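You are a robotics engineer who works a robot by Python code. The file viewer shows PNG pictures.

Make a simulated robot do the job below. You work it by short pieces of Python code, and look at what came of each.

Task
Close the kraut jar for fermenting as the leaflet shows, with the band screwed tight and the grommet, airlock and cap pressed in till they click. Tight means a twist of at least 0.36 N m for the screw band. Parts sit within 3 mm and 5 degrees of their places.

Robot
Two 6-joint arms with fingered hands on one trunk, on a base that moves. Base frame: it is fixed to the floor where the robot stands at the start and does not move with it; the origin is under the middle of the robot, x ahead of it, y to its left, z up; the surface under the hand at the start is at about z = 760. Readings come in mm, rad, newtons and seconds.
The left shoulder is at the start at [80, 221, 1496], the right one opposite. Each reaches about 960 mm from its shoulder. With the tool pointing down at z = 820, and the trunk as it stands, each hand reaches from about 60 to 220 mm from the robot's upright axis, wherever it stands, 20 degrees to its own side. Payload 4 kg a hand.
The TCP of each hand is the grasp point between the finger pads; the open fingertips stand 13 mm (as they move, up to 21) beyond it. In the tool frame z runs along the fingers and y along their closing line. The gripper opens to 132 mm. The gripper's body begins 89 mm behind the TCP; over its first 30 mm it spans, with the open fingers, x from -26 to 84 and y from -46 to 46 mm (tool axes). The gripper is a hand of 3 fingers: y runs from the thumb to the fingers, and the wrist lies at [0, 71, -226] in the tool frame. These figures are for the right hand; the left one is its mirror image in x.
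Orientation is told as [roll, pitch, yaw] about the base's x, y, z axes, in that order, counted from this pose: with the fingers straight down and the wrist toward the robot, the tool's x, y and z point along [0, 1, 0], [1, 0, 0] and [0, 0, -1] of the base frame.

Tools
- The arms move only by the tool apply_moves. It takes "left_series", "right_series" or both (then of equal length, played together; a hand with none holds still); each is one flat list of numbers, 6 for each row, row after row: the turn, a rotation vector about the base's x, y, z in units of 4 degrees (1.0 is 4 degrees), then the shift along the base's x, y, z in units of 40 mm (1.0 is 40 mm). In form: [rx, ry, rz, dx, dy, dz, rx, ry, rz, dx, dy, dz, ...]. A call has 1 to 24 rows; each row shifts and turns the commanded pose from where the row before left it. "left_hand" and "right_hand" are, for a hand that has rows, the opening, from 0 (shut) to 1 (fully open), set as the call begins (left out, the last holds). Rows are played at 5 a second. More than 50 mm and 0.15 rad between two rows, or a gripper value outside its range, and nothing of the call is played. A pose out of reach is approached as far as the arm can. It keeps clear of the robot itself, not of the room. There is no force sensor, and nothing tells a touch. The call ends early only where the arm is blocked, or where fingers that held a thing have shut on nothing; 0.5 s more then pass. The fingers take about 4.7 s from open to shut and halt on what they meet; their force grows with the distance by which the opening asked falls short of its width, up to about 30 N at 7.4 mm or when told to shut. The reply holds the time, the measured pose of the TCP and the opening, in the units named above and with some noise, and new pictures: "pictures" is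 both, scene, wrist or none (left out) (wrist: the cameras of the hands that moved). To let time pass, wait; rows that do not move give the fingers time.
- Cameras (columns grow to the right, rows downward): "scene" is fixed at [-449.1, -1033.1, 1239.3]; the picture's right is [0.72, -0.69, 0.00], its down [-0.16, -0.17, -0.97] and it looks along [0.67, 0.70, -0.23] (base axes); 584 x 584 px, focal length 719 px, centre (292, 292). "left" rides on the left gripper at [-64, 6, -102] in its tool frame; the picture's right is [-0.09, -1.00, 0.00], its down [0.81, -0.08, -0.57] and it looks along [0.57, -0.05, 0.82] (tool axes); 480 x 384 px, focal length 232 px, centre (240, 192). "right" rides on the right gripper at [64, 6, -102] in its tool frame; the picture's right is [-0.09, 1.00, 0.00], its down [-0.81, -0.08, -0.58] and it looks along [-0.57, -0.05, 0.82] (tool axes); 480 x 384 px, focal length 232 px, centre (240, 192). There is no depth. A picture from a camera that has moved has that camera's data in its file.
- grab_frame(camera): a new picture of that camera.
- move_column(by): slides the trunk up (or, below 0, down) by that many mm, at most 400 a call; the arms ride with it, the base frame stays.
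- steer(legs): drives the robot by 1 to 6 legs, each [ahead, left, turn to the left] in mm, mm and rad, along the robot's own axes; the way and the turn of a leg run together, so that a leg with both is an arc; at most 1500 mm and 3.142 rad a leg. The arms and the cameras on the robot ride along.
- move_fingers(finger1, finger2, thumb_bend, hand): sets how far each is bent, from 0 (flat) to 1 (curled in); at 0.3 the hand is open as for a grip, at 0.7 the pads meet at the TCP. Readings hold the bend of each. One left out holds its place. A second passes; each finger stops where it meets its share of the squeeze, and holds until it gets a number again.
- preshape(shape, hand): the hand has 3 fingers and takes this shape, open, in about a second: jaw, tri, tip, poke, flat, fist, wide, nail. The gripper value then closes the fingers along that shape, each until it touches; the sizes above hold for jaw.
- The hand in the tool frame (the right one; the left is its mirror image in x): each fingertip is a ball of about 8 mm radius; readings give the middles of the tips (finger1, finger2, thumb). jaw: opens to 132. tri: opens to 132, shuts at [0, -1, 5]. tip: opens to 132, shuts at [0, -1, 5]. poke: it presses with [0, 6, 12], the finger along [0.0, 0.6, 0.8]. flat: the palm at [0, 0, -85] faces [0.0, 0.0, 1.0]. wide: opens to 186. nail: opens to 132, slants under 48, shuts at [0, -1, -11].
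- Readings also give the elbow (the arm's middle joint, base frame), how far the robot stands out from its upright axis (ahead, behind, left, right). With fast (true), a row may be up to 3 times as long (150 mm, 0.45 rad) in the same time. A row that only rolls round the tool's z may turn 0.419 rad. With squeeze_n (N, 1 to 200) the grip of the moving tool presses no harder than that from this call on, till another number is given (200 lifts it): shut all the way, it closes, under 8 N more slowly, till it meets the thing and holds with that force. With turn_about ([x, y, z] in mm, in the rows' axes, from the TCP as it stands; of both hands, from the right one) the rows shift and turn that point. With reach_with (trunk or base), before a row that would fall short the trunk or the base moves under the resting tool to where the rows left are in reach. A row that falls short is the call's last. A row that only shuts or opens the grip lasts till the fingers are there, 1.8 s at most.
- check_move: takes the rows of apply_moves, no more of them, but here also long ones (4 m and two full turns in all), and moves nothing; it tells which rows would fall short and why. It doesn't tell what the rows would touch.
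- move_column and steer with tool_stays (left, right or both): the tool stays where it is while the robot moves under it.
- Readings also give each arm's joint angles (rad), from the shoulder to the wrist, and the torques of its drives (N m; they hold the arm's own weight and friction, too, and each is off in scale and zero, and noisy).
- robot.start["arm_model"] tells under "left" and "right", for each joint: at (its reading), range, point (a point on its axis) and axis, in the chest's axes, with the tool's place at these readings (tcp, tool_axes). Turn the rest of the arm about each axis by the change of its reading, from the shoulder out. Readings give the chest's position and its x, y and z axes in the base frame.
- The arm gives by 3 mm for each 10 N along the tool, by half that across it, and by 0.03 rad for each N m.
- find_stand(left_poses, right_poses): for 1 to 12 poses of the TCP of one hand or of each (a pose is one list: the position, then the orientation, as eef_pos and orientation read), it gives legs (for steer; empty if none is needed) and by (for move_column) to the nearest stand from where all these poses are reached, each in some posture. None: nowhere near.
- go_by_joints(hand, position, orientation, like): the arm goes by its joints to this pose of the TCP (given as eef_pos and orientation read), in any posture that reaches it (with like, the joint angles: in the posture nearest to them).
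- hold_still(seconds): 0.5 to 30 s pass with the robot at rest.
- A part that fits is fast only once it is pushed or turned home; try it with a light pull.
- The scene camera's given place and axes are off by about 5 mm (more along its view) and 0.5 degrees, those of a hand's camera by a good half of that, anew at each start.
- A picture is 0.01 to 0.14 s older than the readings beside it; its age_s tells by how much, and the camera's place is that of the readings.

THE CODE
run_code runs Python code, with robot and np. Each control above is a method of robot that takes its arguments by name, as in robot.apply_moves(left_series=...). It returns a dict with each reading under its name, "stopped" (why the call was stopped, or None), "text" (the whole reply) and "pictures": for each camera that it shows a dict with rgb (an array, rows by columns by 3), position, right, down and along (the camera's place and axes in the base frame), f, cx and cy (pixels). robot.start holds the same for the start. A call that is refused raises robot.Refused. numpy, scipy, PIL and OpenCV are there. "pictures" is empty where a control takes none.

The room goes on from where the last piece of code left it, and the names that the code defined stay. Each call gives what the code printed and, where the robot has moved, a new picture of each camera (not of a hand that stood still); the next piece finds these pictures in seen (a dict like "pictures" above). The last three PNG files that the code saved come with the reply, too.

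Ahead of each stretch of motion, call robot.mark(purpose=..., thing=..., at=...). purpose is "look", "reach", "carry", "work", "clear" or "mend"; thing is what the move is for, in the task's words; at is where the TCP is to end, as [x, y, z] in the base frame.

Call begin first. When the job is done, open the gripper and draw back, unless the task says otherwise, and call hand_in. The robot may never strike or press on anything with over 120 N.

Request:
begin()

```text
The code runs in /workdir/runs/start0.
time_s: 0.0
left_eef_pos: [728.5, 220.8, 1036.8]
left_orientation: [0.0, -0.501, -0.001]
left_width: 131.9
left_shape: jaw
left_bend: [0.3, 0.3, 0.3]
left_fingertips: [[-12.1, 73.9, 4.9], [12.0, 74.0, 4.8], [-0.2, -74.5, 3.7]]
left_joint angles: [0.0, 0.651, 0.0, 1.175, 0.0, -2.021, 0.0]
left_joint torques: [1.25, 27.29, 0.02, 5.85, 0.2, -0.28, 0.14]
left_elbow: [339.2, 220.7, 1221.0]
right_eef_pos: [679.4, -69.7, 1036.0]
right_orientation: [-0.001, 0.002, 0.001]
right_width: 132.1
right_shape: jaw
right_bend: [0.3, 0.3, 0.3]
right_fingertips: [[12.0, 73.8, 5.1], [-12.1, 74.2, 4.8], [0.1, -75.3, 4.5]]
right_joint angles: [-0.223, 1.168, 0.0, 0.159, 0.157, -2.005, 0.239]
right_joint torques: [2.04, 25.87, -1.68, 5.45, 0.45, -0.36, -0.13]
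right_elbow: [430.3, -139.1, 1384.0]
trunk travel left (down, up): [-749.0, 91.0]
robot x, y, heading: [1.1, 1.2, 0.001]
stands out: [812.0, 290.0, 293.0, 306.0]
chest position: [6.9, 0.2, 1497.4]
chest axes: [[1.0, 0.0, -0.004], [0.0, 1.0, -0.0005], [0.004, 0.0005, 1.0]]
at 0 s; pictures: scene, right, left
```

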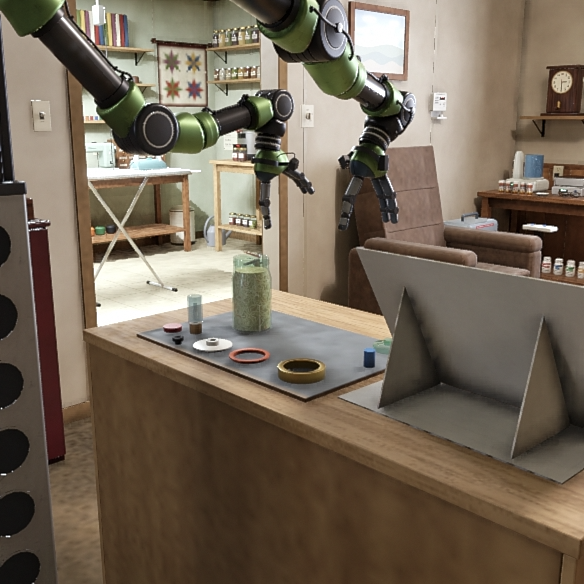

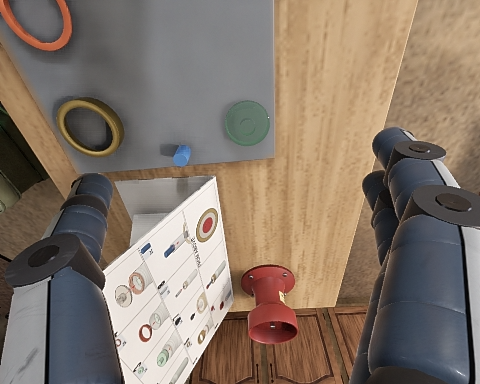

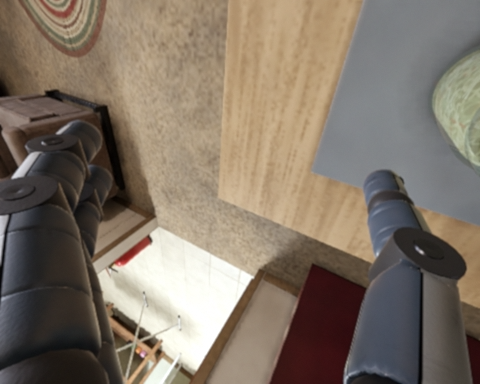

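```python
from PIL import Image
import json
print(robot.start.keys())
P=robot.start['pictures']
for k,v in P.items():
    print(k,{a:(b if a!='rgb' else b.shape) for a,b in v.items()})
print(robot.start['arm_model'])
def up(p,name,box=None,s=3):
    im=Image.fromarray(p['rgb'] if isinstance(p,dict) else p)
    if box: im=im.crop(box)
    im=im.resize((int(im.width*s),int(im.height*s)),Image.LANCZOS); im.save(name)
up(P['scene'],'a.png',(120,230,420,420),4)
up(P['right'],'b.png',(90,160,260,384),6)
up(P['right'],'c.png',None,2.5)
```

```text
dict_keys(['stopped', 'text', 'time_s', 'left_eef_pos', 'left_orientation', 'left_width', 'left_shape', 'left_bend', 'left_fingertips', 'left_joint angles', 'left_joint torques', 'left_elbow', 'right_eef_pos', 'right_orientation', 'right_width', 'right_shape', 'right_bend', 'right_fingertips', 'right_joint angles', 'right_joint torques', 'right_elbow', 'trunk travel left (down, up)', 'robot x, y, heading', 'stands out', 'chest position', 'chest axes', 'pictures', 'arm_model'])
scene {'position': array([ -449.1, -1033.1,  1239.3]), 'right': array([ 0.724 , -0.6898,  0.    ]), 'down': array([-0.1617, -0.1697, -0.9721]), 'along': array([ 0.6706,  0.7038, -0.2344]), 'f': 719.0, 'cx': 292.0, 'cy': 292.0, 'age_s': 0.06, 'rgb': (584, 584, 3)}
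right {'position': array([ 685.3,   -5.9, 1137.2]), 'right': array([ 0.9956, -0.0932, -0.002 ]), 'down': array([-0.0751, -0.815 ,  0.5746]), 'along': array([-0.0552, -0.572 , -0.8184]), 'f': 231.9, 'cx': 240.0, 'cy': 192.0, 'age_s': 0.02, 'rgb': (384, 480, 3)}
left {'position': array([ 686. ,  157.9, 1128.8]), 'right': array([-0.8735, -0.093 , -0.4778]), 'down': array([-0.3426,  0.8149,  0.4675]), 'along': array([ 0.3458,  0.572 , -0.7437]), 'f': 231.9, 'cx': 240.0, 'cy': 192.0, 'age_s': 0.025, 'rgb': (384, 480, 3)}
{'left': {'at': [0.0, 0.65188, 0.0, 1.17548, 0.0, -2.02057, 0.0], 'range': [[-1.8675, 1.8675], [-1.15192, 2.16421], [0.0, 0.0], [0.03491, 2.56563], [-2.86234, 2.86234], [-2.00713, 2.00713], [-3.00197, 3.00197]], 'point': [[73.6, 220.1, 104.1], [74.0, 220.2, 0.5], [142.6, 220.2, -88.6], [332.8, 220.3, -273.5], [448.3, 220.3, -282.0], [673.0, 220.3, -222.1], [659.8, 220.3, -290.9]], 'axis': [[-0.004, -0.0005, 1.0], [0.0, -1.0, -0.0005], [0.0, 0.0, 0.0], [0.0, -1.0, -0.0005], [-0.9663, 0.0001, -0.2575], [0.0, -1.0, -0.0005], [0.1882, -0.0005, 0.9821]], 'slides': [False, False, False, False, False, False, False], 'tcp': [721.2, 220.4, -453.6], 'tool_axes': [[0.0, 1.0, 0.0005], [0.8733, -0.0003, 0.4871], [0.4871, 0.0004, -0.8733]]}, 'right': {'at': [-0.22253, 1.16728, 0.0, 0.159, 0.15638, -2.00538, 0.23841], 'range': [[-1.8675, 1.8675], [-1.15192, 2.16421], [0.0, 0.0], [0.03491, 2.56563], [-2.86234, 2.86234], [-2.00713, 2.00713], [-3.00197, 3.00197]], 'point': [[73.6, -221.6, 104.0], [74.0, -221.5, 0.3], [175.1, -198.6, -43.4], [425.4, -142.0, -110.6], [520.2, -120.6, -173.5], [740.5, -70.8, -228.9], [695.9, -70.7, -282.8]], 'axis': [[0.004, 0.0005, -1.0], [0.2208, -0.9753, 0.0004], [0.0, 0.0, 0.0], [0.2208, -0.9753, 0.0004], [0.9473, 0.2143, -0.2382], [0.1819, -0.9717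, -0.1509], [-0.638, 0.0001, -0.77]], 'slides': [False, False, False, False, False, False, False], 'tcp': [671.2, -70.7, -454.9], 'tool_axes': [[-0.0001, 1.0, 0.0003], [1.0, 0.0001, 0.0062], [0.0062, 0.0003, -1.0]]}}
at 0 s; pictures: a.png, b.png, c.png
```

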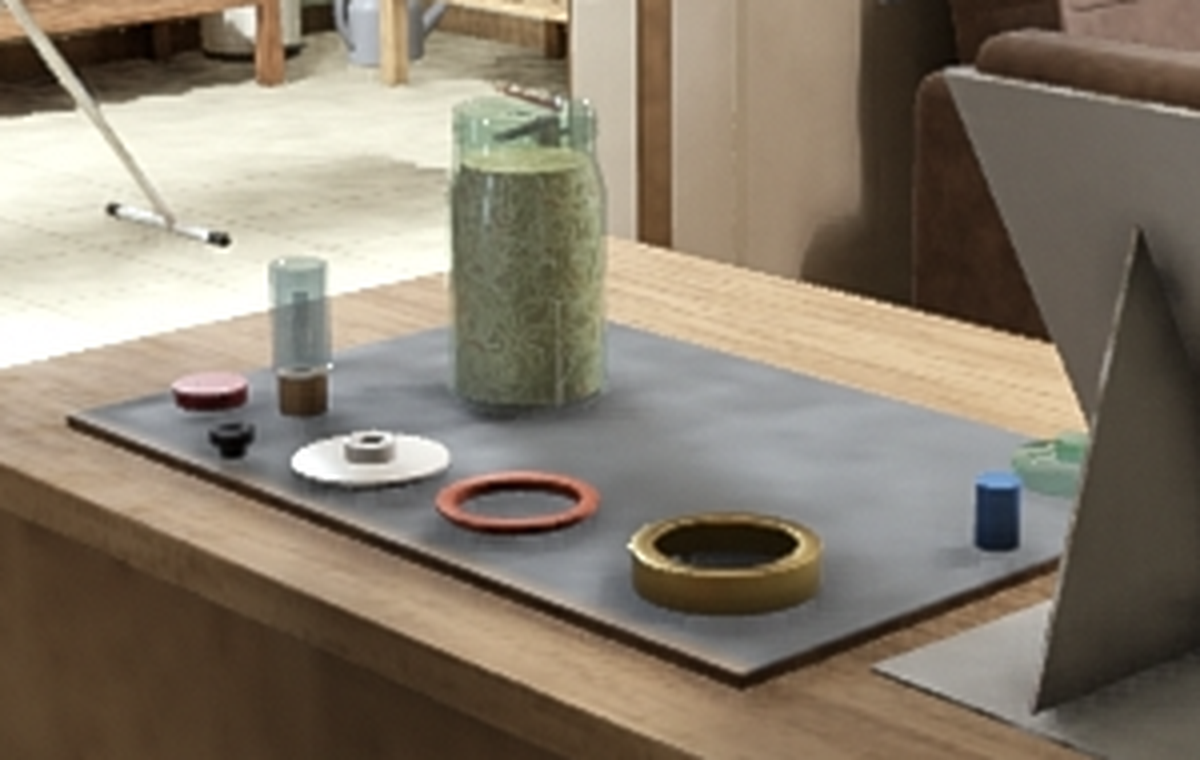

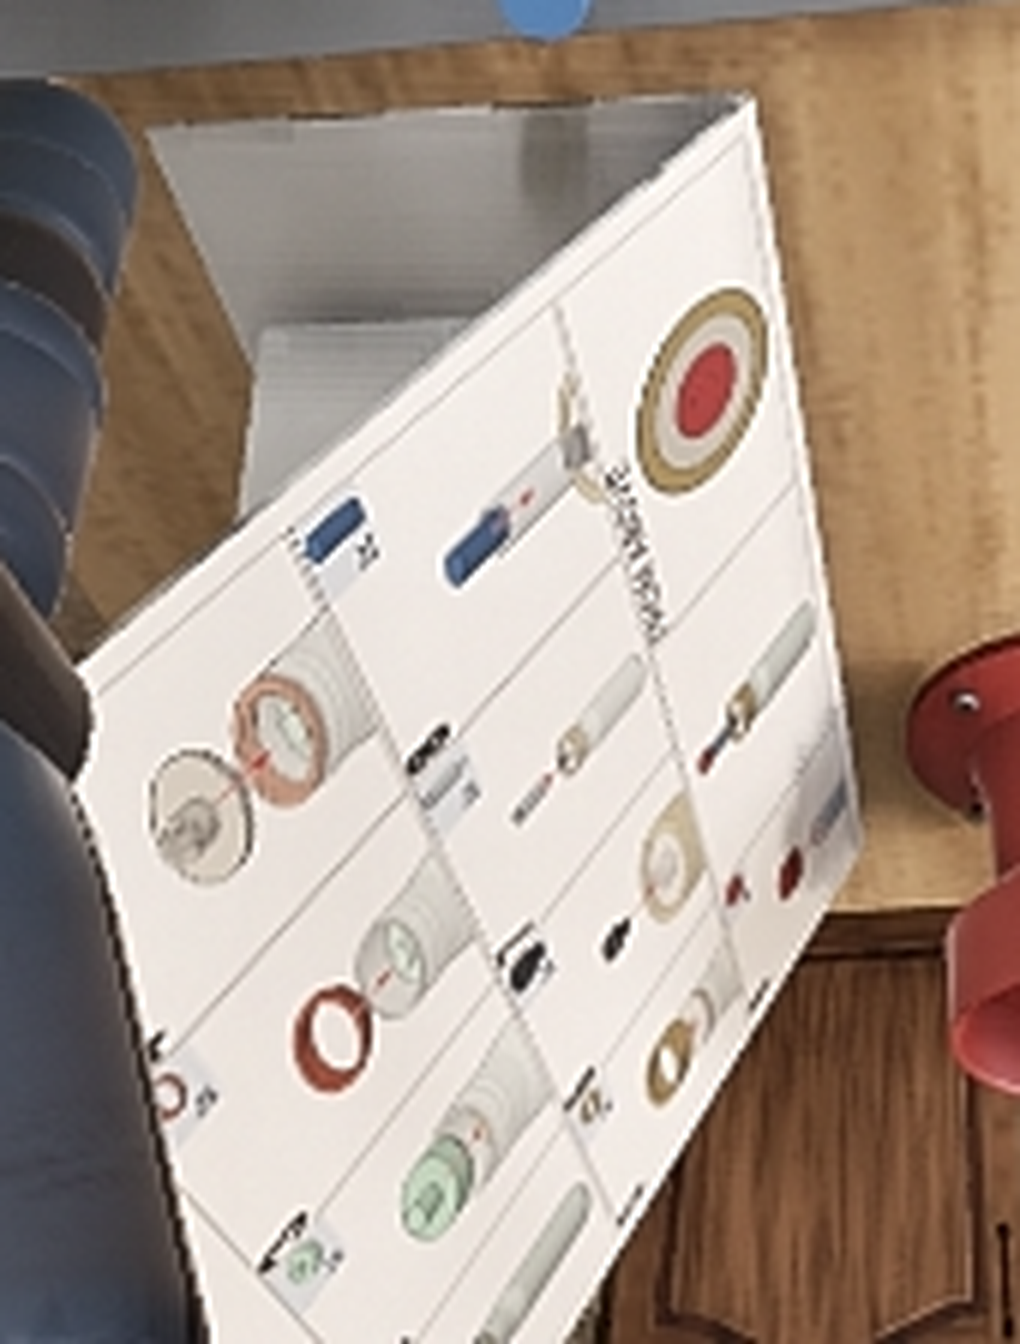

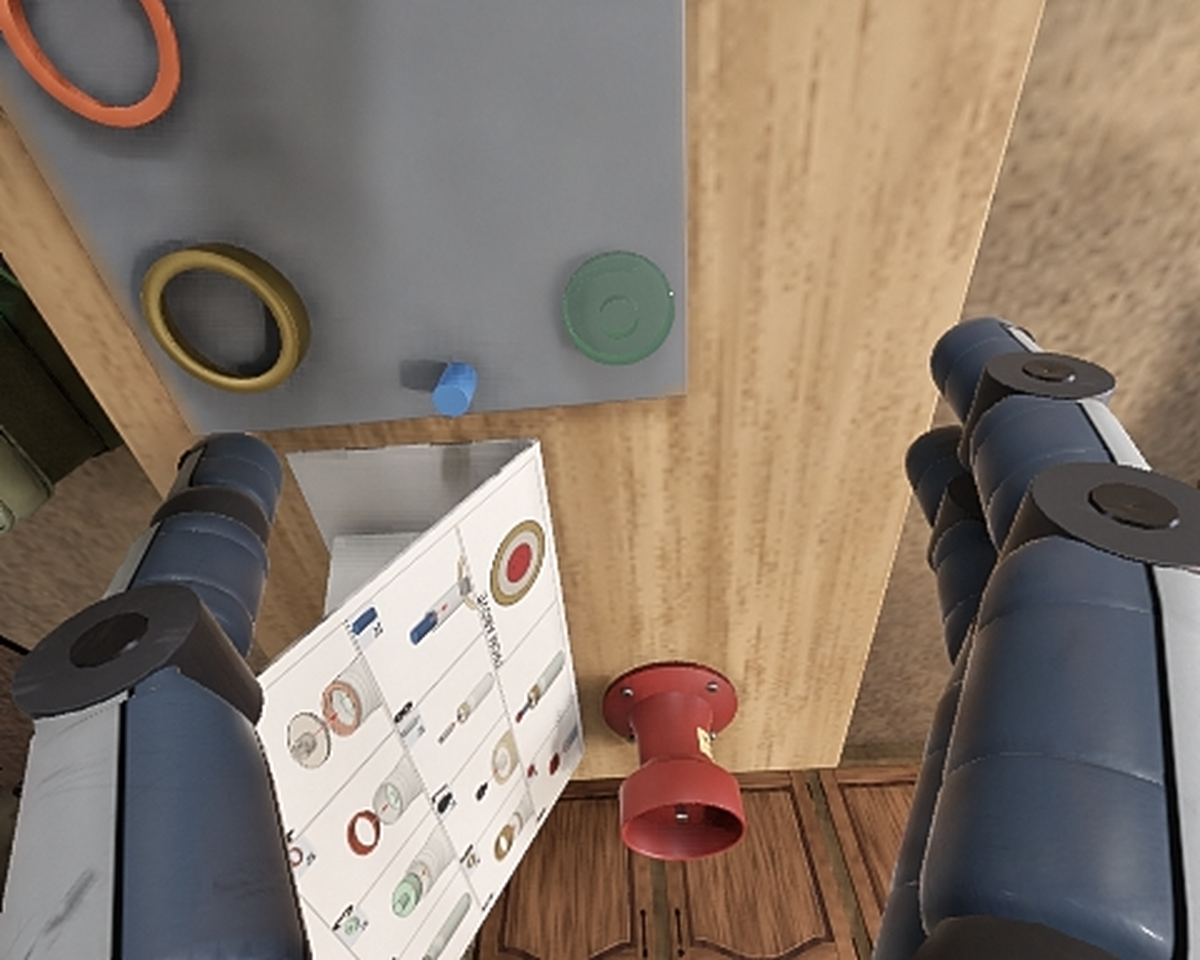

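```python
import cv2
def avg(cam,n=8):
    fr=[robot.grab_frame(camera=cam) for i in range(n)]
    fr=[f['pictures'][cam] if 'pictures' in f else f for f in fr]
    p=dict(fr[-1]); p['rgb']=np.clip(np.mean([f['rgb'].astype(float) for f in fr],0)+.5,0,255).astype(np.uint8)
    for k in ['position','right','down','along']:
        p[k]=np.mean([f[k] for f in fr],0)
    return p
f=robot.grab_frame(camera='right'); print(f.keys())
S0=avg('scene');R0=avg('right');L0=avg('left')
def ray(p,u,v):
    d=p['along']+p['right']*(u-p['cx'])/p['f']+p['down']*(v-p['cy'])/p['f']
    return d/np.linalg.norm(d)
def onz(p,u,v,z):
    d=ray(p,u,v); return p['position']+d*(z-p['position'][2])/d[2]
def proj(p,X):
    X=np.asarray(X,float)-p['position']; zz=X@p['along']
    return np.stack([p['cx']+p['f']*(X@p['right'])/zz,p['cy']+p['f']*(X@p['down'])/zz],-1)
def tri(obs):
    A=np.zeros((3,3));b=np.zeros(3)
    for p,u,v in obs:
        d=ray(p,u,v);M=np.eye(3)-np.outer(d,d);A+=M;b+=M@p['position']
    X=np.linalg.solve(A,b)
    return X,[np.round(proj(p,X)-[u,v],1) for p,u,v in obs]
np.set_printoptions(precision=2,suppress=True)
sc=lambda x,y:(120+x/4,230+y/4)
for n,(x,y) in dict(jar=(528,392),cap=(210,398),grom=(232,452),airl=(303,408),lid=(371,461),gask=(517,505),band=(726,580),blue=(998,542),matc=(745,677),matl=(68,418)).items():
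    print(n,onz(S0,*sc(x,y),765))
for n,(x,y) in dict(weight=(618,307),blue=(458,378),band=(230,312),matc=(686,393),matc2=(195,432)).items():
    print(n,onz(R0,x/2.5,y/2.5,765))
print(tri([(S0,*sc(998,481)),(R0,452/2.5,397/2.5)]))
print(tri([(S0,*sc(726,541)),(R0,221/2.5,321/2.5)]))
print(tri([(S0,*sc(945,70)),(R0,90+78/6,160+665/6)]))
src=np.float32([[90+750/6,160+100/6],[90+862/6,160+845/6],[90+78/6,160+665/6],[90+480/6,160+1440/6]])
dst=np.float32([[1200,900],[0,900],[1200,0],[0,170]])
H=cv2.getPerspectiveTransform(src,dst)
Image.fromarray(cv2.warpPerspective(R0['rgb'],H,(1250,950),flags=cv2.INTER_CUBIC)).save('a.png')
up(S0,'b.png',(150,240,290,370),8)
```

```text
dict_keys(['stopped', 'text', 'taken', 'pictures'])
jar [593.47 196.21 765.  ]
cap [452.31 313.76 765.  ]
grom [401.99 219.49 765.  ]
airl [479.32 260.34 765.  ]
lid [446.92 154.63 765.  ]
gask [456.05  44.11 765.  ]
band [ 456.07 -109.32  765.  ]
blue [ 591.25 -163.29  765.  ]
matc [ 377.02 -202.    765.  ]
matl [371.51 336.   765.  ]
weight [ 684.59 -130.61  765.  ]
blue [ 569.53 -170.24  765.  ]
band [ 432.22 -110.47  765.  ]
matc [ 727.98 -196.55  765.  ]
matc2 [ 364.8  -195.07  765.  ]
(array([ 576.2 , -169.97,  801.21]), [array([-1.9,  0.2]), array([1.9, 1.6])])
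(array([ 445.3 , -112.32,  789.45]), [array([-2.9, -0.8]), array([4. , 2.1])])
(array([ 544.87, -167.27, 1008.16]), [array([ 1.9, -0.3]), array([-3.4, -2.2])])
at 0 s; pictures: a.png, b.png
```

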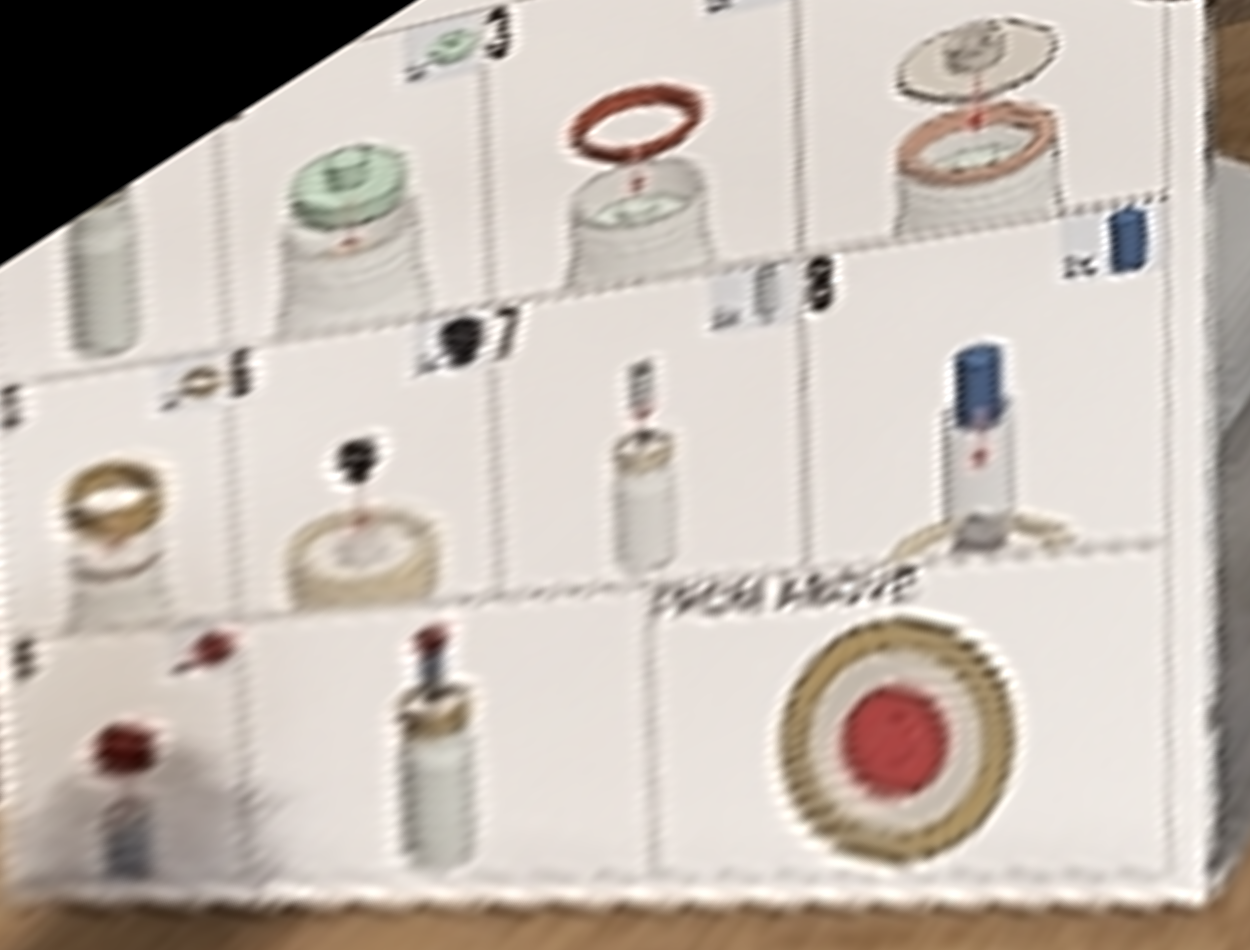

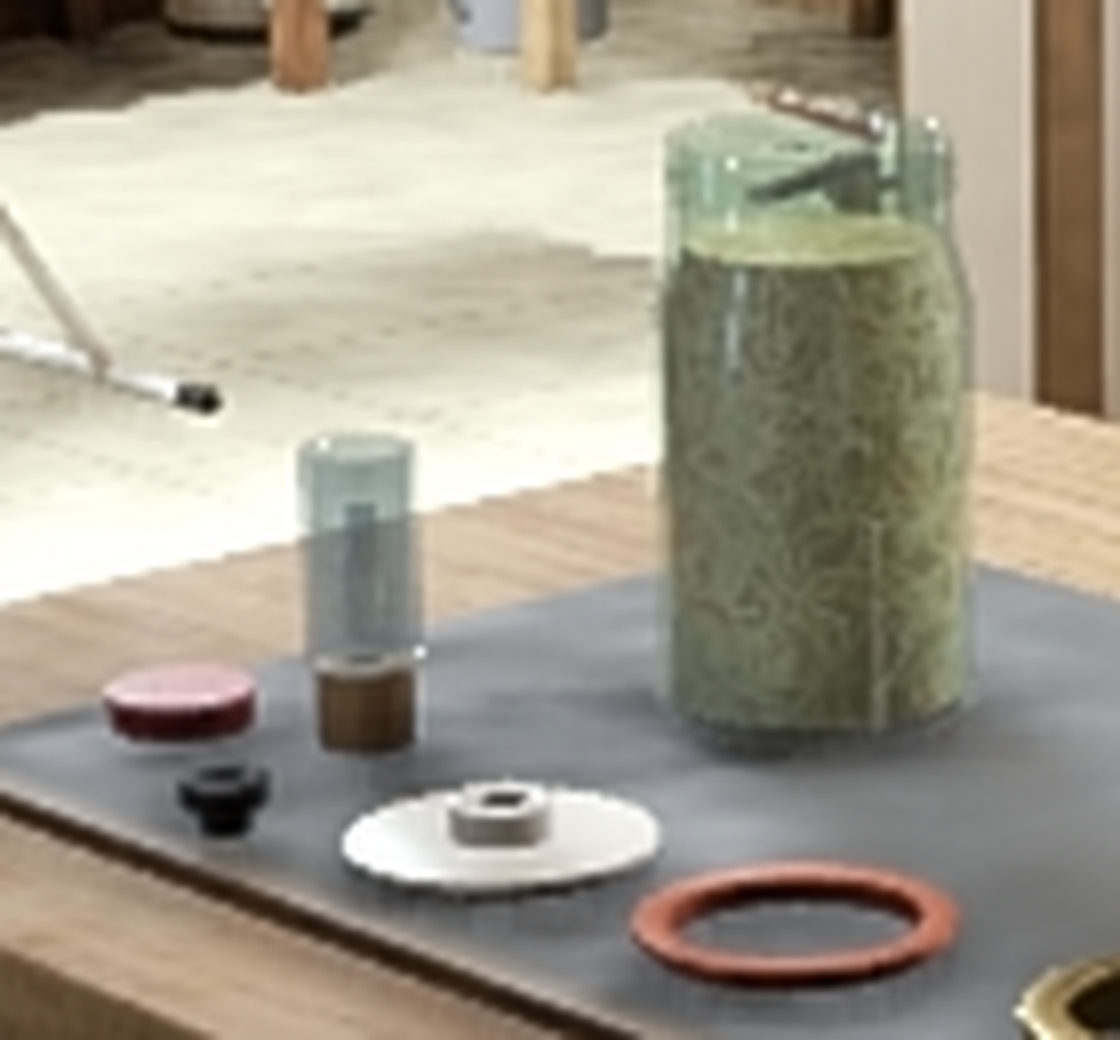

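```python
from scipy.spatial.transform import Rotation as Rot
from scipy.optimize import least_squares
AM=robot.start['arm_model']
T0=np.array([[0,1,0],[1,0,0],[0,0,-1]],float).T
def o2R(o): return Rot.from_euler('xyz',o).as_matrix()@T0
def R2o(R): return Rot.from_matrix(R@T0.T).as_euler('xyz')
def rod(a,t):
    K=np.array([[0,-a[2],a[1]],[a[2],0,-a[0]],[-a[1],a[0],0]]); return np.eye(3)+np.sin(t)*K+(1-np.cos(t))*K@K
MD={}
for h in AM:
    m=AM[h]; ax=np.array(m['axis']); n=np.linalg.norm(ax,axis=1); n[n==0]=1
    MD[h]=dict(ax=ax/n[:,None],pt=np.array(m['point']),at=np.array(m['at']),rg=np.array(m['range']),tcp=np.array(m['tcp']),R=Rot.from_matrix(np.array(m['tool_axes']).T).as_matrix())
def fk(h,q,full=False):
    m=MD[h]; R=np.eye(3); t=np.zeros(3); pts=[];axs=[]
    for i in range(7):
        pts.append(R@m['pt'][i]+t); axs.append(R@m['ax'][i])
        if i==2: continue
        Ri=rod(m['ax'][i],q[i]-m['at'][i]); ti=m['pt'][i]-Ri@m['pt'][i]
        t=R@ti+t; R=R@Ri
    if full: return R@m['tcp']+t,R@m['R'],np.array(pts),np.array(axs)
    return R@m['tcp']+t,R@m['R']
IDX=[0,1,3,4,5,6]
def ik(h,p,R,q0,chest,it=60,lim=True):
    q=np.array(q0,float); p=np.asarray(p,float)-np.asarray(chest); rg=MD[h]['rg']
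    for k in range(it):
        x,Rr,pts,axs=fk(h,q,True)
        e=np.r_[(p-x)/300,Rot.from_matrix(R@Rr.T).as_rotvec()]
        if np.linalg.norm(e)<1e-4: break
        J=np.array([np.r_[np.cross(axs[i],x-pts[i])/300,axs[i]] for i in IDX]).T
        dq=np.linalg.solve(J.T@J+1e-4*np.eye(6),J.T@e); s=np.abs(dq).max()
        if s>.4: dq*=.4/s
        q[IDX]+=dq
        if lim: q=np.clip(q,rg[:,0],rg[:,1])
    return q,np.linalg.norm(e)
st=robot.start
for h in ['left','right']:
    x,R=fk(h,st[h+'_joint angles']); print(x+st['chest position'],st[h+'_eef_pos'],R2o(R))
def sweep(h,p,cz,cx=7,cy=0):
    res={}
    for sg in (1,-1):
        q=np.array([-.2,.6,0,.6,0.1,-1.9,0.1])
        for y in range(0,sg*271,sg*15):
            q,e=ik(h,p,o2R([0,0,np.radians(y)]),q,[cx,cy,cz],lim=False)
            rg=MD[h]['rg']; ok=e<1e-3 and all((q>=rg[:,0]-1e-6)&(q<=rg[:,1]+1e-6))
            res[y]=(ok,q.copy())
    return res
for h,n,p in [('right','weight',[685,-130,790]),('right','jar',[585,195,940]),('right','gask',[445,44,775]),('right','band',[445,-110,780]),('right','top',[585,195,1040]),('left','jar',[585,195,940]),('left','top',[585,195,1040]),('left','grom',[395,220,780]),('right','grom',[395,220,780])]:
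    print(h,n)
    for cz in (1497,1400,1300,1200):
        r=sweep(h,p,cz); print('  ',cz,''.join(('#' if r[y][0] else '.')+('|' if y in(-15,0) else '') for y in sorted(r)))
```

```text
[ 727.51  220.6  1043.02] [728.5, 220.8, 1036.8] [ 0.   -0.51 -0.  ]
[ 678.4   -70.04 1042.93] [679.4, -69.7, 1036.0] [ 0.   -0.01 -0.  ]
right weight
   1497 ..................|.|..................
   1400 .......######.....|.|......#...........
   1300 ........########..|.|...#########......
   1200 ........######....|.|.....#######......
right jar
   1497 ..........####....|.|..................
   1400 ................#.|.|..................
   1300 ..................|.|.......#######....
   1200 ..........#####...|.|..................
right gask
   1497 .........#########|#|##############....
   1400 .........#########|.|.....#########....
   1300 .........#######..|.|.......######.....
   1200 .........#####....|.|........#####.....
right band
   1497 ........##########|#|############......
   1400 ........########..|.|.....#######......
   1300 ........######....|.|......######......
   1200 ........#####.....|.|........####......
right top
   1497 ................#.|.|..................
   1400 ..................|.|.......#######....
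   1300 ..........#####...|.|..................
   1200 ..........####....|.|..................
left jar
   1497 .......#######....|.|...########.......
   1400 .......######.....|.|.....######.......
   1300 .......####.......|.|......#####.......
   1200 .......###........|.|........##........
left top
   1497 .......######.....|.|.....######.......
   1400 .......####.......|.|......#####.......
   1300 .......###........|.|........##........
   1200 ..................|.|..................
left grom
   1497 .......##########.|.|.##########.......
   1400 .......#######....|.|....#######.......
   1300 .......######.....|.|.....######.......
   1200 .......####.......|.|.......####.......
right grom
   1497 ..........#####...|.|..................
   1400 ..........########|#|#....#............
   1300 ...........#######|.|.......########...
   1200 ...........#####..|.|.........######...
at 0 s; pictures: none, as the robot has not moved
```

```python
rng=np.random.default_rng(0)
def allik(h,p,R,chest,n=14):
    rg=MD[h]['rg']; sols=[]
    seeds=[[0,.6,0,1.0,a,b,c] for a in (-1.5,0,1.5) for b in (-1.2,) for c in (-2.3,0,2.3)]+[[0,.6,0,1.0,a,1.0,c] for a in (-2.3,2.3) for c in (-1.5,1.5)]
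    for q0 in seeds:
        q,e=ik(h,p,R,q0,chest,it=40)
        if e<1e-3 and not any(np.abs(q-s).max()<.05 for s in sols): sols.append(q)
    return sols
def margin(h,q):
    rg=MD[h]['rg']; return np.minimum(q-rg[:,0],rg[:,1]-q)[IDX].min()
ys=list(range(-180,180,20))
print(ys)
for h,n,p in [('right','weight',[685,-130,790]),('right','jar',[585,195,940]),('right','top',[585,195,1040]),('right','gask',[445,44,775]),('right','band',[445,-110,780]),('left','jar',[585,195,940]),('left','top',[585,195,1040]),('left','grom',[395,220,780]),('right','grom',[395,220,780])]:
    print(h,n)
    for cz in (1497,1400,1300):
        s=''
        for y in ys:
            so=allik(h,p,o2R([0,0,np.radians(y)]),[7,0,cz])
            a=any(q[5]<0 for q in so); b=any(q[5]>0 for q in so)
            s+=('|' if y in (0,20) else '')+('B' if a and b else '-' if a else '+' if b else '.')
        print('  ',cz,s)
```

```text
[-180, -160, -140, -120, -100, -80, -60, -40, -20, 0, 20, 40, 60, 80, 100, 120, 140, 160]
right weight
   1497 .........|.|........
   1400 --BBB....|.|.....BBB
   1300 --BBBBBB.|.|..BBBBBB
right jar
   1497 BB.BBB...|.|.......B
   1400 B-.-BBBB.|.|.....BBB
   1300 B-.-BBBB.|.|.....BBB
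right top
   1497 B-.-BBBB.|.|.....BBB
   1400 B-.-BBBB.|.|.....BBB
   1300 B-.-BBB..|.|......BB
right gask
   1497 BB.BBBBBB|B|---BBBBB
   1400 B-.BBBBBB|.|....BBBB
   1300 B-.BBBB..|.|.....BBB
right band
   1497 B.BBBBBBB|-|--BBBBBB
   1400 B.BBBBB..|.|...BBBBB
   1300 -.BBBB...|.|.....BBB
left jar
   1497 .BBBBB...|.|..BBBBB-
   1400 .BBBB....|.|....BBB-
   1300 .BBB.....|.|.....BB-
left top
   1497 .BBBB....|.|....BBB-
   1400 .BBB.....|.|.....BB-
   1300 .BB......|.|......B-
left grom
   1497 .BBBBBBB-|.|-BBBBBBB
   1400 .BBBBB...|.|...BBBBB
   1300 .BBBB....|.|....BBBB
right grom
   1497 BBB-BBB..|.|.......B
   1400 BB--BBBBB|B|B...BBBB
   1300 BB-.BBBBB|.|.....BBB
at 0 s; pictures: none, as the robot has not moved
```

```python
from PIL import ImageDraw
def tips(st,h):
    return np.array(st[h+'_eef_pos'])+np.array(st[h+'_fingertips'])@o2R(st[h+'_orientation']).T
def circ(c,r,n=90,R=None):
    t=np.linspace(0,2*np.pi,n,endpoint=False); P=np.c_[r*np.cos(t),r*np.sin(t),0*t]
    if R is not None: P=P@R.T
    return np.asarray(c,float)+P
def ball(p,c,r=8):
    d=c-p['position']; d/=np.linalg.norm(d); a=np.cross(d,[0.3,0.2,1]); a/=np.linalg.norm(a); b=np.cross(d,a)
    return circ(c,r,40,np.c_[a,b,d])
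def show(p,name,box=None,s=3,curves=(),gam=1,grid=0):
    a=p['rgb']
    if gam!=1: a=(255*(a/255.)**gam).astype(np.uint8)
    im=Image.fromarray(a)
    if box is None: box=(0,0,im.width,im.height)
    im=im.crop(box); im=im.resize((int(im.width*s),int(im.height*s)),Image.BICUBIC); d=ImageDraw.Draw(im)
    cols=['red','cyan','yellow','magenta','lime','blue','white']
    for i,c in enumerate(curves):
        c=np.atleast_2d(c)
        uv=(proj(p,c) if c.shape[1]==3 else c); uv=(uv-box[:2])*s
        for u,v in uv: d.ellipse([u-1,v-1,u+1,v+1],fill=cols[i%7])
    if grid:
        for u in range((box[0]//grid+1)*grid,box[2],grid): d.line([((u-box[0])*s,0),((u-box[0])*s,8)],fill='yellow'); d.text(((u-box[0])*s+2,8),str(u),fill='yellow')
        for v in range((box[1]//grid+1)*grid,box[3],grid): d.line([(0,(v-box[1])*s),(8,(v-box[1])*s)],fill='yellow'); d.text((10,(v-box[1])*s-4),str(v),fill='yellow')
    im.save(name)
show(S0,'a.png',(245,160,415,245),8,[ball(S0,c) for h in('left','right') for c in tips(st,h)],gam=.7,grid=10)
show(R0,'b.png',None,3,[ball(R0,c) for c in tips(st,'right')],grid=20)
show(L0,'c.png',None,3,[ball(L0,c) for c in tips(st,'left')],grid=20)
a=ray(R0,90+750/6,160+100/6); b=ray(R0,90+78/6,160+665/6); n=np.cross(a,b); d=ray(S0,*sc(945,70))
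print('top corner',S0['position']+d*((R0['position']-S0['position'])@n)/(d@n))
print('bottom',onz(R0,90+750/6,160+100/6,763),onz(R0,90+862/6,160+845/6,763),onz(R0,90+148/6,160+128/6,762),onz(S0,*sc(872,667),762))
for y in range(-30,-261,-15):
    print(y,[np.round(q[IDX],2) for q in allik('right',[585,195,935],o2R([0,0,np.radians(y)]),[7,0,1380])])
```

```text
top corner [ 499.39 -202.51 1017.56]
bottom [ 616.43 -227.95  763.  ] [ 605.07 -655.13  763.  ] [ 423.01 -221.19  762.  ] [ 431.01 -227.14  762.  ]
-30 [array([-0.59,  1.05,  0.44,  0.64, -1.79,  1.16]), array([-0.59,  1.05,  0.44, -2.51,  1.79, -1.98])]
-45 [array([-0.58,  0.91,  0.7 ,  0.69, -1.73,  1.45]), array([-0.59,  0.91,  0.7 , -2.45,  1.73, -1.7 ])]
-60 [array([-0.58,  0.82,  0.87,  0.7 , -1.63,  1.7 ]), array([-0.58,  0.82,  0.87, -2.44,  1.63, -1.44])]
-75 [array([-0.59,  0.75,  1.  ,  0.66, -1.51,  1.94]), array([-0.59,  0.75,  1.  , -2.48,  1.51, -1.2 ])]
-90 [array([-0.6 ,  0.69,  1.11,  0.57, -1.4 ,  2.19]), array([-0.6 ,  0.69,  1.11, -2.57,  1.4 , -0.95])]
-105 [array([-0.62,  0.65,  1.19,  0.44, -1.29,  2.45]), array([-0.62,  0.65,  1.19, -2.7 ,  1.29, -0.69])]
-120 [array([-0.65,  0.62,  1.24,  0.27, -1.22,  2.74])]
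-135 []
-150 [array([-0.71,  0.61,  1.26, -0.13, -1.19, -2.95])]
-165 [array([-0.74,  0.63,  1.23, -0.32, -1.24, -2.65]), array([-0.74,  0.63,  1.23,  2.82,  1.24,  0.49])]
-180 [array([-0.77,  0.66,  1.17, -0.48, -1.32, -2.38]), array([-0.77,  0.66,  1.17,  2.67,  1.32,  0.76])]
-195 [array([-0.79,  0.71,  1.08, -0.59, -1.43, -2.12]), array([-0.79,  0.71,  1.08,  2.55,  1.43,  1.02])]
-210 [array([-0.8 ,  0.77,  0.97, -0.67, -1.55, -1.87]), array([-0.8 ,  0.77,  0.97,  2.47,  1.55,  1.27])]
-225 [array([-0.8 ,  0.85,  0.83, -0.7 , -1.66, -1.63]), array([-0.8 ,  0.85,  0.83,  2.44,  1.66,  1.51])]
-240 [array([-0.8 ,  0.94,  0.64, -0.68, -1.76, -1.37]), array([-0.8 ,  0.94,  0.64,  2.46,  1.76,  1.77])]
-255 [array([-0.79,  1.12,  0.29, -0.6 , -1.77, -1.06]), array([-0.79,  1.13,  0.28,  2.54,  1.76,  2.09])]
at 0 s; pictures: a.png, b.png, c.png
```

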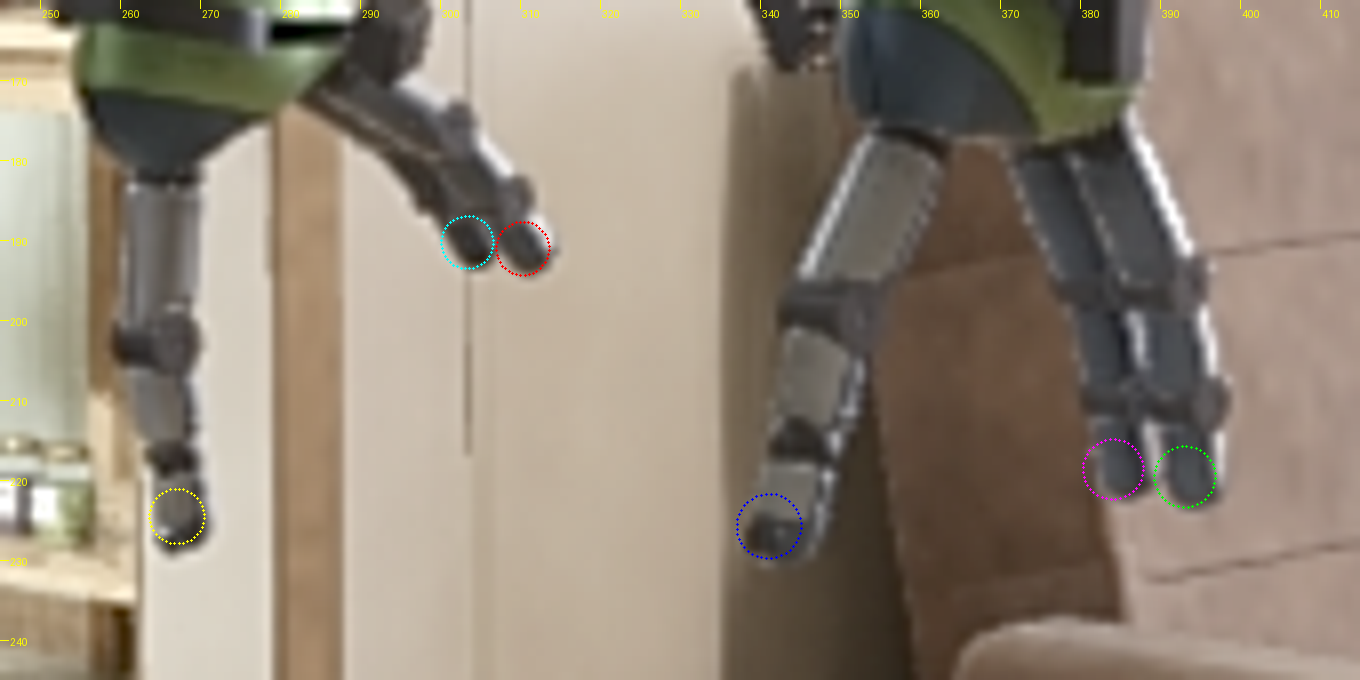

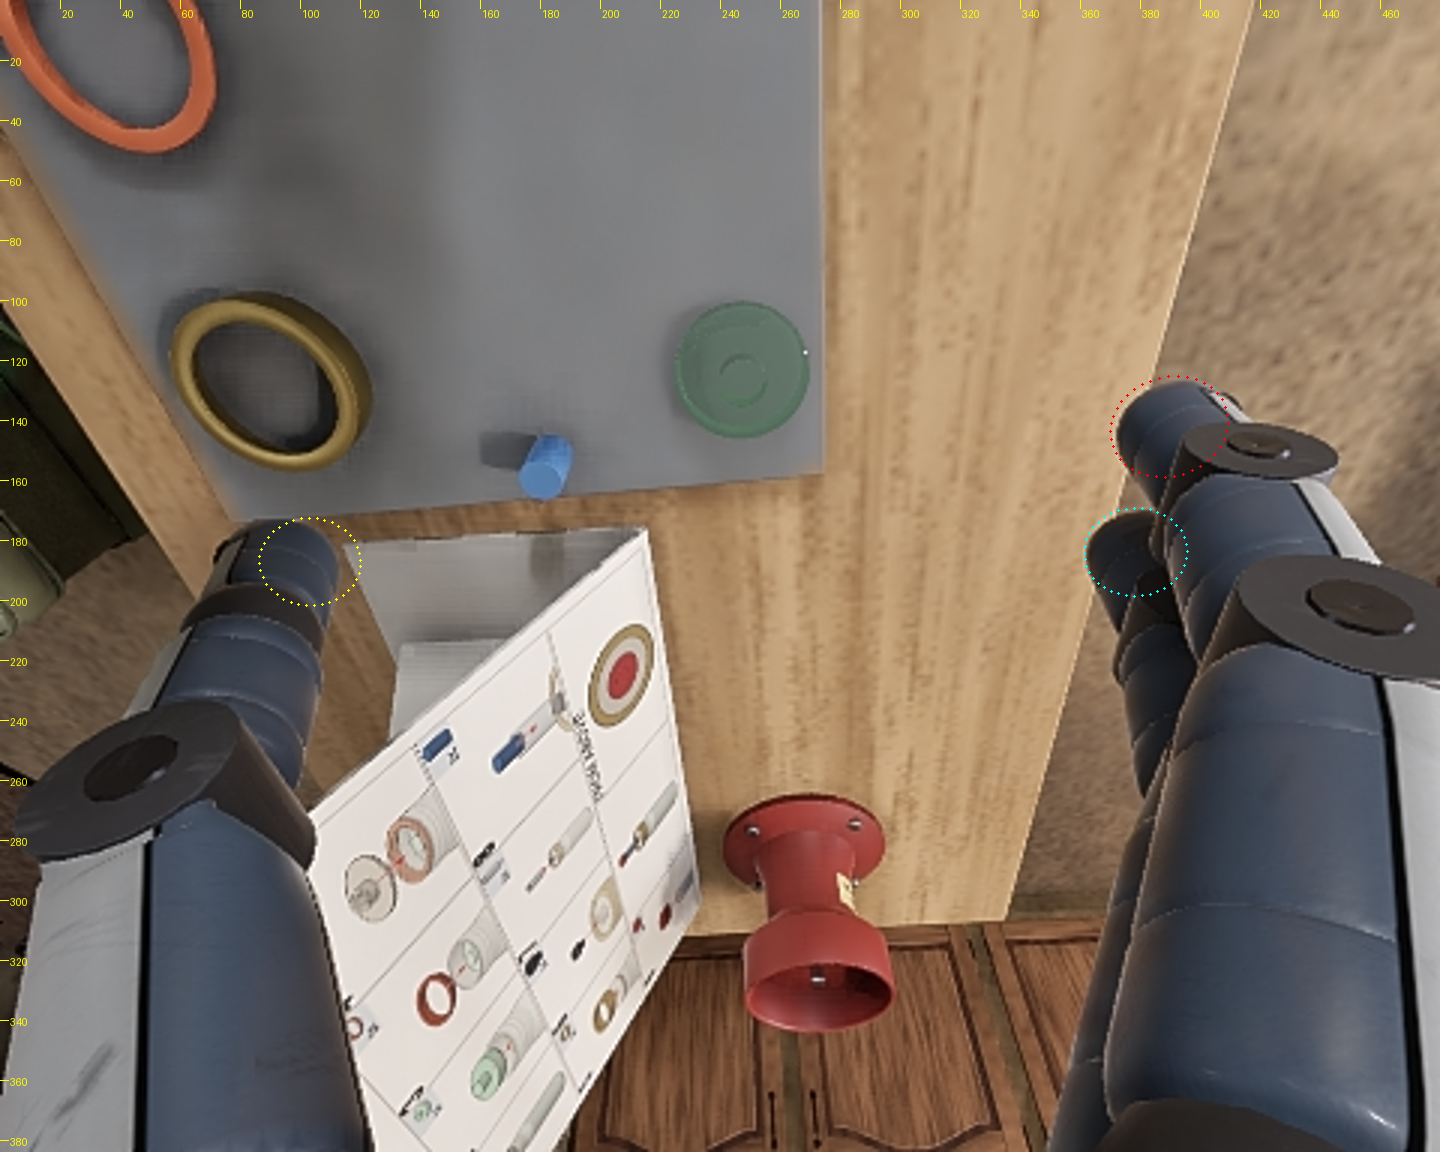

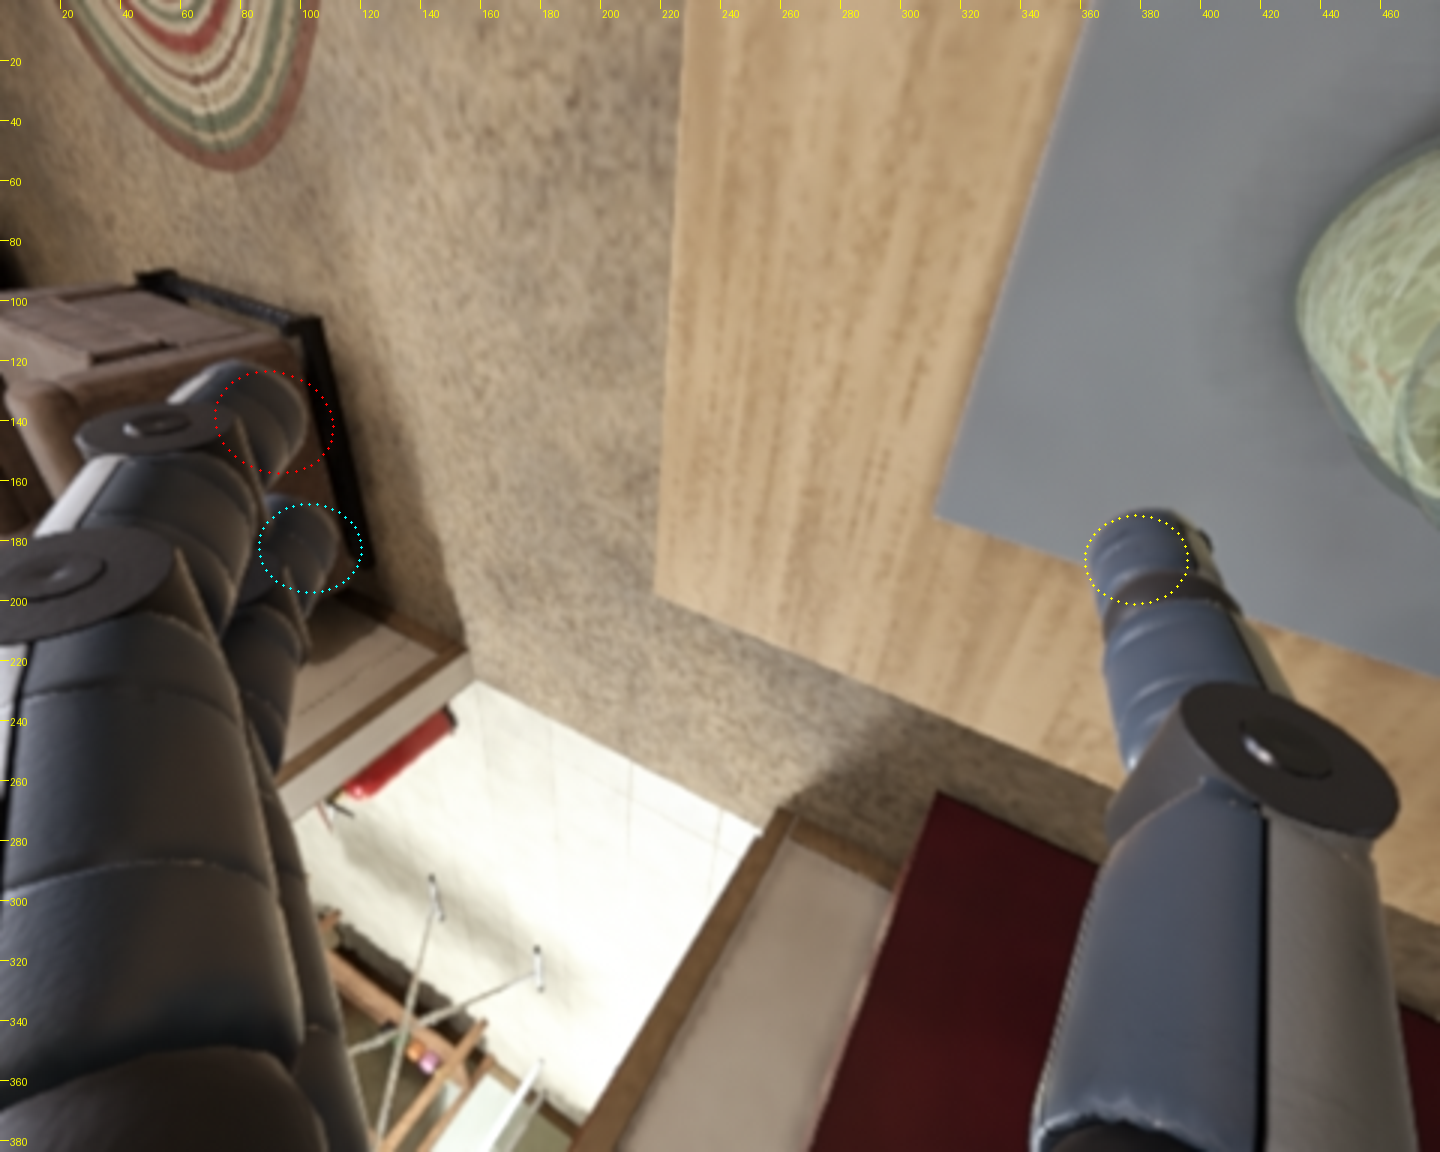

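```python
def bestik(h,p,R,cz):
    out=None
    for q0 in ([0,.6,0,1,0,-1.3,-2],[0,.6,0,1,0,-1.3,2],[0,.6,0,.6,0,-1.8,0],[0,.6,0,1,1.4,-1.4,0],[0,.6,0,1,-1.4,-1.4,0]):
        q,e=ik(h,np.array(p)+[0,0,6],R,q0,[7,0,cz],it=30)
        if e<1e-3 and q[5]<0: return q
    return None
ys=list(range(-180,181,15))
for h,n,p in [('right','weight',[685,-130,785]),('right','jar',[590,196,915]),('left','lid',[447,155,778]),('left','band',[450,-110,778]),('left','jar',[590,196,930]),('left','top',[590,196,1060]),('left','float',[572,-170,792]),('left','cap',[452,314,772])]:
    print(h,n)
    for cz in (1380,1410,1440,1470,1500,1540):
        s=''.join(('|' if y in (0,15,-90,105) else '')+('#' if bestik(h,p,o2R([0,0,np.radians(y)]),cz) is not None else '.') for y in ys)
        print('  ',cz,s)
def sideR(h,az,pit=0):
    a=np.radians(az);b=np.radians(pit)
    z=np.array([np.cos(a)*np.cos(b),np.sin(a)*np.cos(b),-np.sin(b)]); u=np.array([np.cos(a)*np.sin(b),np.sin(a)*np.sin(b),np.cos(b)])
    x=u if h=='right' else -u
    return np.c_[x,np.cross(z,x),z]
for h,azs in (('right',(15,30,45,60,75,90)),('left',(-45,-60,-75,-90))):
  for pit in (0,15):
    for cz in (1300,1350,1380,1410,1440,1470,1500):
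        print(h,pit,cz,[az for az in azs if bestik(h,[590,196,835],sideR(h,az,pit),cz) is not None])
```

```text
right weight
   1380 ######|##....|.|......|######
   1410 ######|#.....|.|......|.#####
   1440 #####.|......|.|......|..####
   1470 ####..|......|.|......|...###
   1500 ......|......|.|......|......
   1540 ......|......|.|......|......
right jar
   1380 ###.##|####..|.|......|.#####
   1410 ###.##|####..|.|......|..####
   1440 ###.##|###...|.|......|..####
   1470 ######|##....|.|......|...###
   1500 ######|#.....|.|......|....##
   1540 .#####|......|.|......|......
left lid
   1380 ######|#.....|.|...###|####.#
   1410 ######|##....|.|...###|####.#
   1440 ######|###...|.|..####|######
   1470 ######|####..|.|.#####|######
   1500 ######|######|#|######|######
   1540 ######|######|#|######|######
left band
   1380 ######|......|.|######|##.###
   1410 ######|##....|#|######|##.###
   1440 ######|######|#|######|##.###
   1470 ######|#.....|#|######|##.###
   1500 #####.|......|.|.#####|##.###
   1540 ###...|......|.|...###|##.###
left jar
   1380 .#####|......|.|.....#|#####.
   1410 .#####|#.....|.|.....#|#####.
   1440 .#####|#.....|.|....##|#####.
   1470 .#####|##....|.|....##|#####.
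   1500 .#####|##....|.|...###|#####.
   1540 .#####|####..|.|..####|#####.
left top
   1380 .####.|......|.|......|.####.
   1410 .####.|......|.|......|#####.
   1440 .#####|......|.|......|#####.
   1470 .#####|......|.|......|#####.
   1500 .#####|......|.|.....#|#####.
   1540 .#####|#.....|.|.....#|#####.
left float
   1380 ####..|......|.|...###|######
   1410 ###...|......|.|....##|######
   1440 ##....|......|.|.....#|######
   1470 ......|......|.|......|.####.
   1500 ......|......|.|......|......
   1540 ......|......|.|......|......
left cap
   1380 #.####|###...|.|.....#|######
   1410 #.####|####..|.|....##|######
   1440 #.####|####..|.|...###|######
   1470 #.####|######|.|..####|######
   1500 #.####|######|#|######|######
   1540 #.####|######|#|######|######
right 0 1300 [15, 30, 45, 60, 75]
right 0 1350 [15, 30, 45, 60]
right 0 1380 [15, 30, 45]
right 0 1410 [15, 30]
right 0 1440 []
right 0 1470 []
right 0 1500 []
right 15 1300 [15, 30, 45, 60, 75]
right 15 1350 [15, 30, 45, 60, 75]
right 15 1380 [15, 30, 45, 60]
right 15 1410 [15, 30, 45, 60]
right 15 1440 [15, 30, 45]
right 15 1470 [15, 30]
right 15 1500 []
left 0 1300 [-45]
left 0 1350 [-45]
left 0 1380 [-45]
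left 0 1410 [-45]
left 0 1440 []
left 0 1470 []
left 0 1500 []
left 15 1300 [-45]
left 15 1350 [-45]
left 15 1380 [-45]
left 15 1410 [-45, -60]
left 15 1440 [-45]
left 15 1470 []
left 15 1500 []
at 0 s; pictures: none, as the robot has not moved
```

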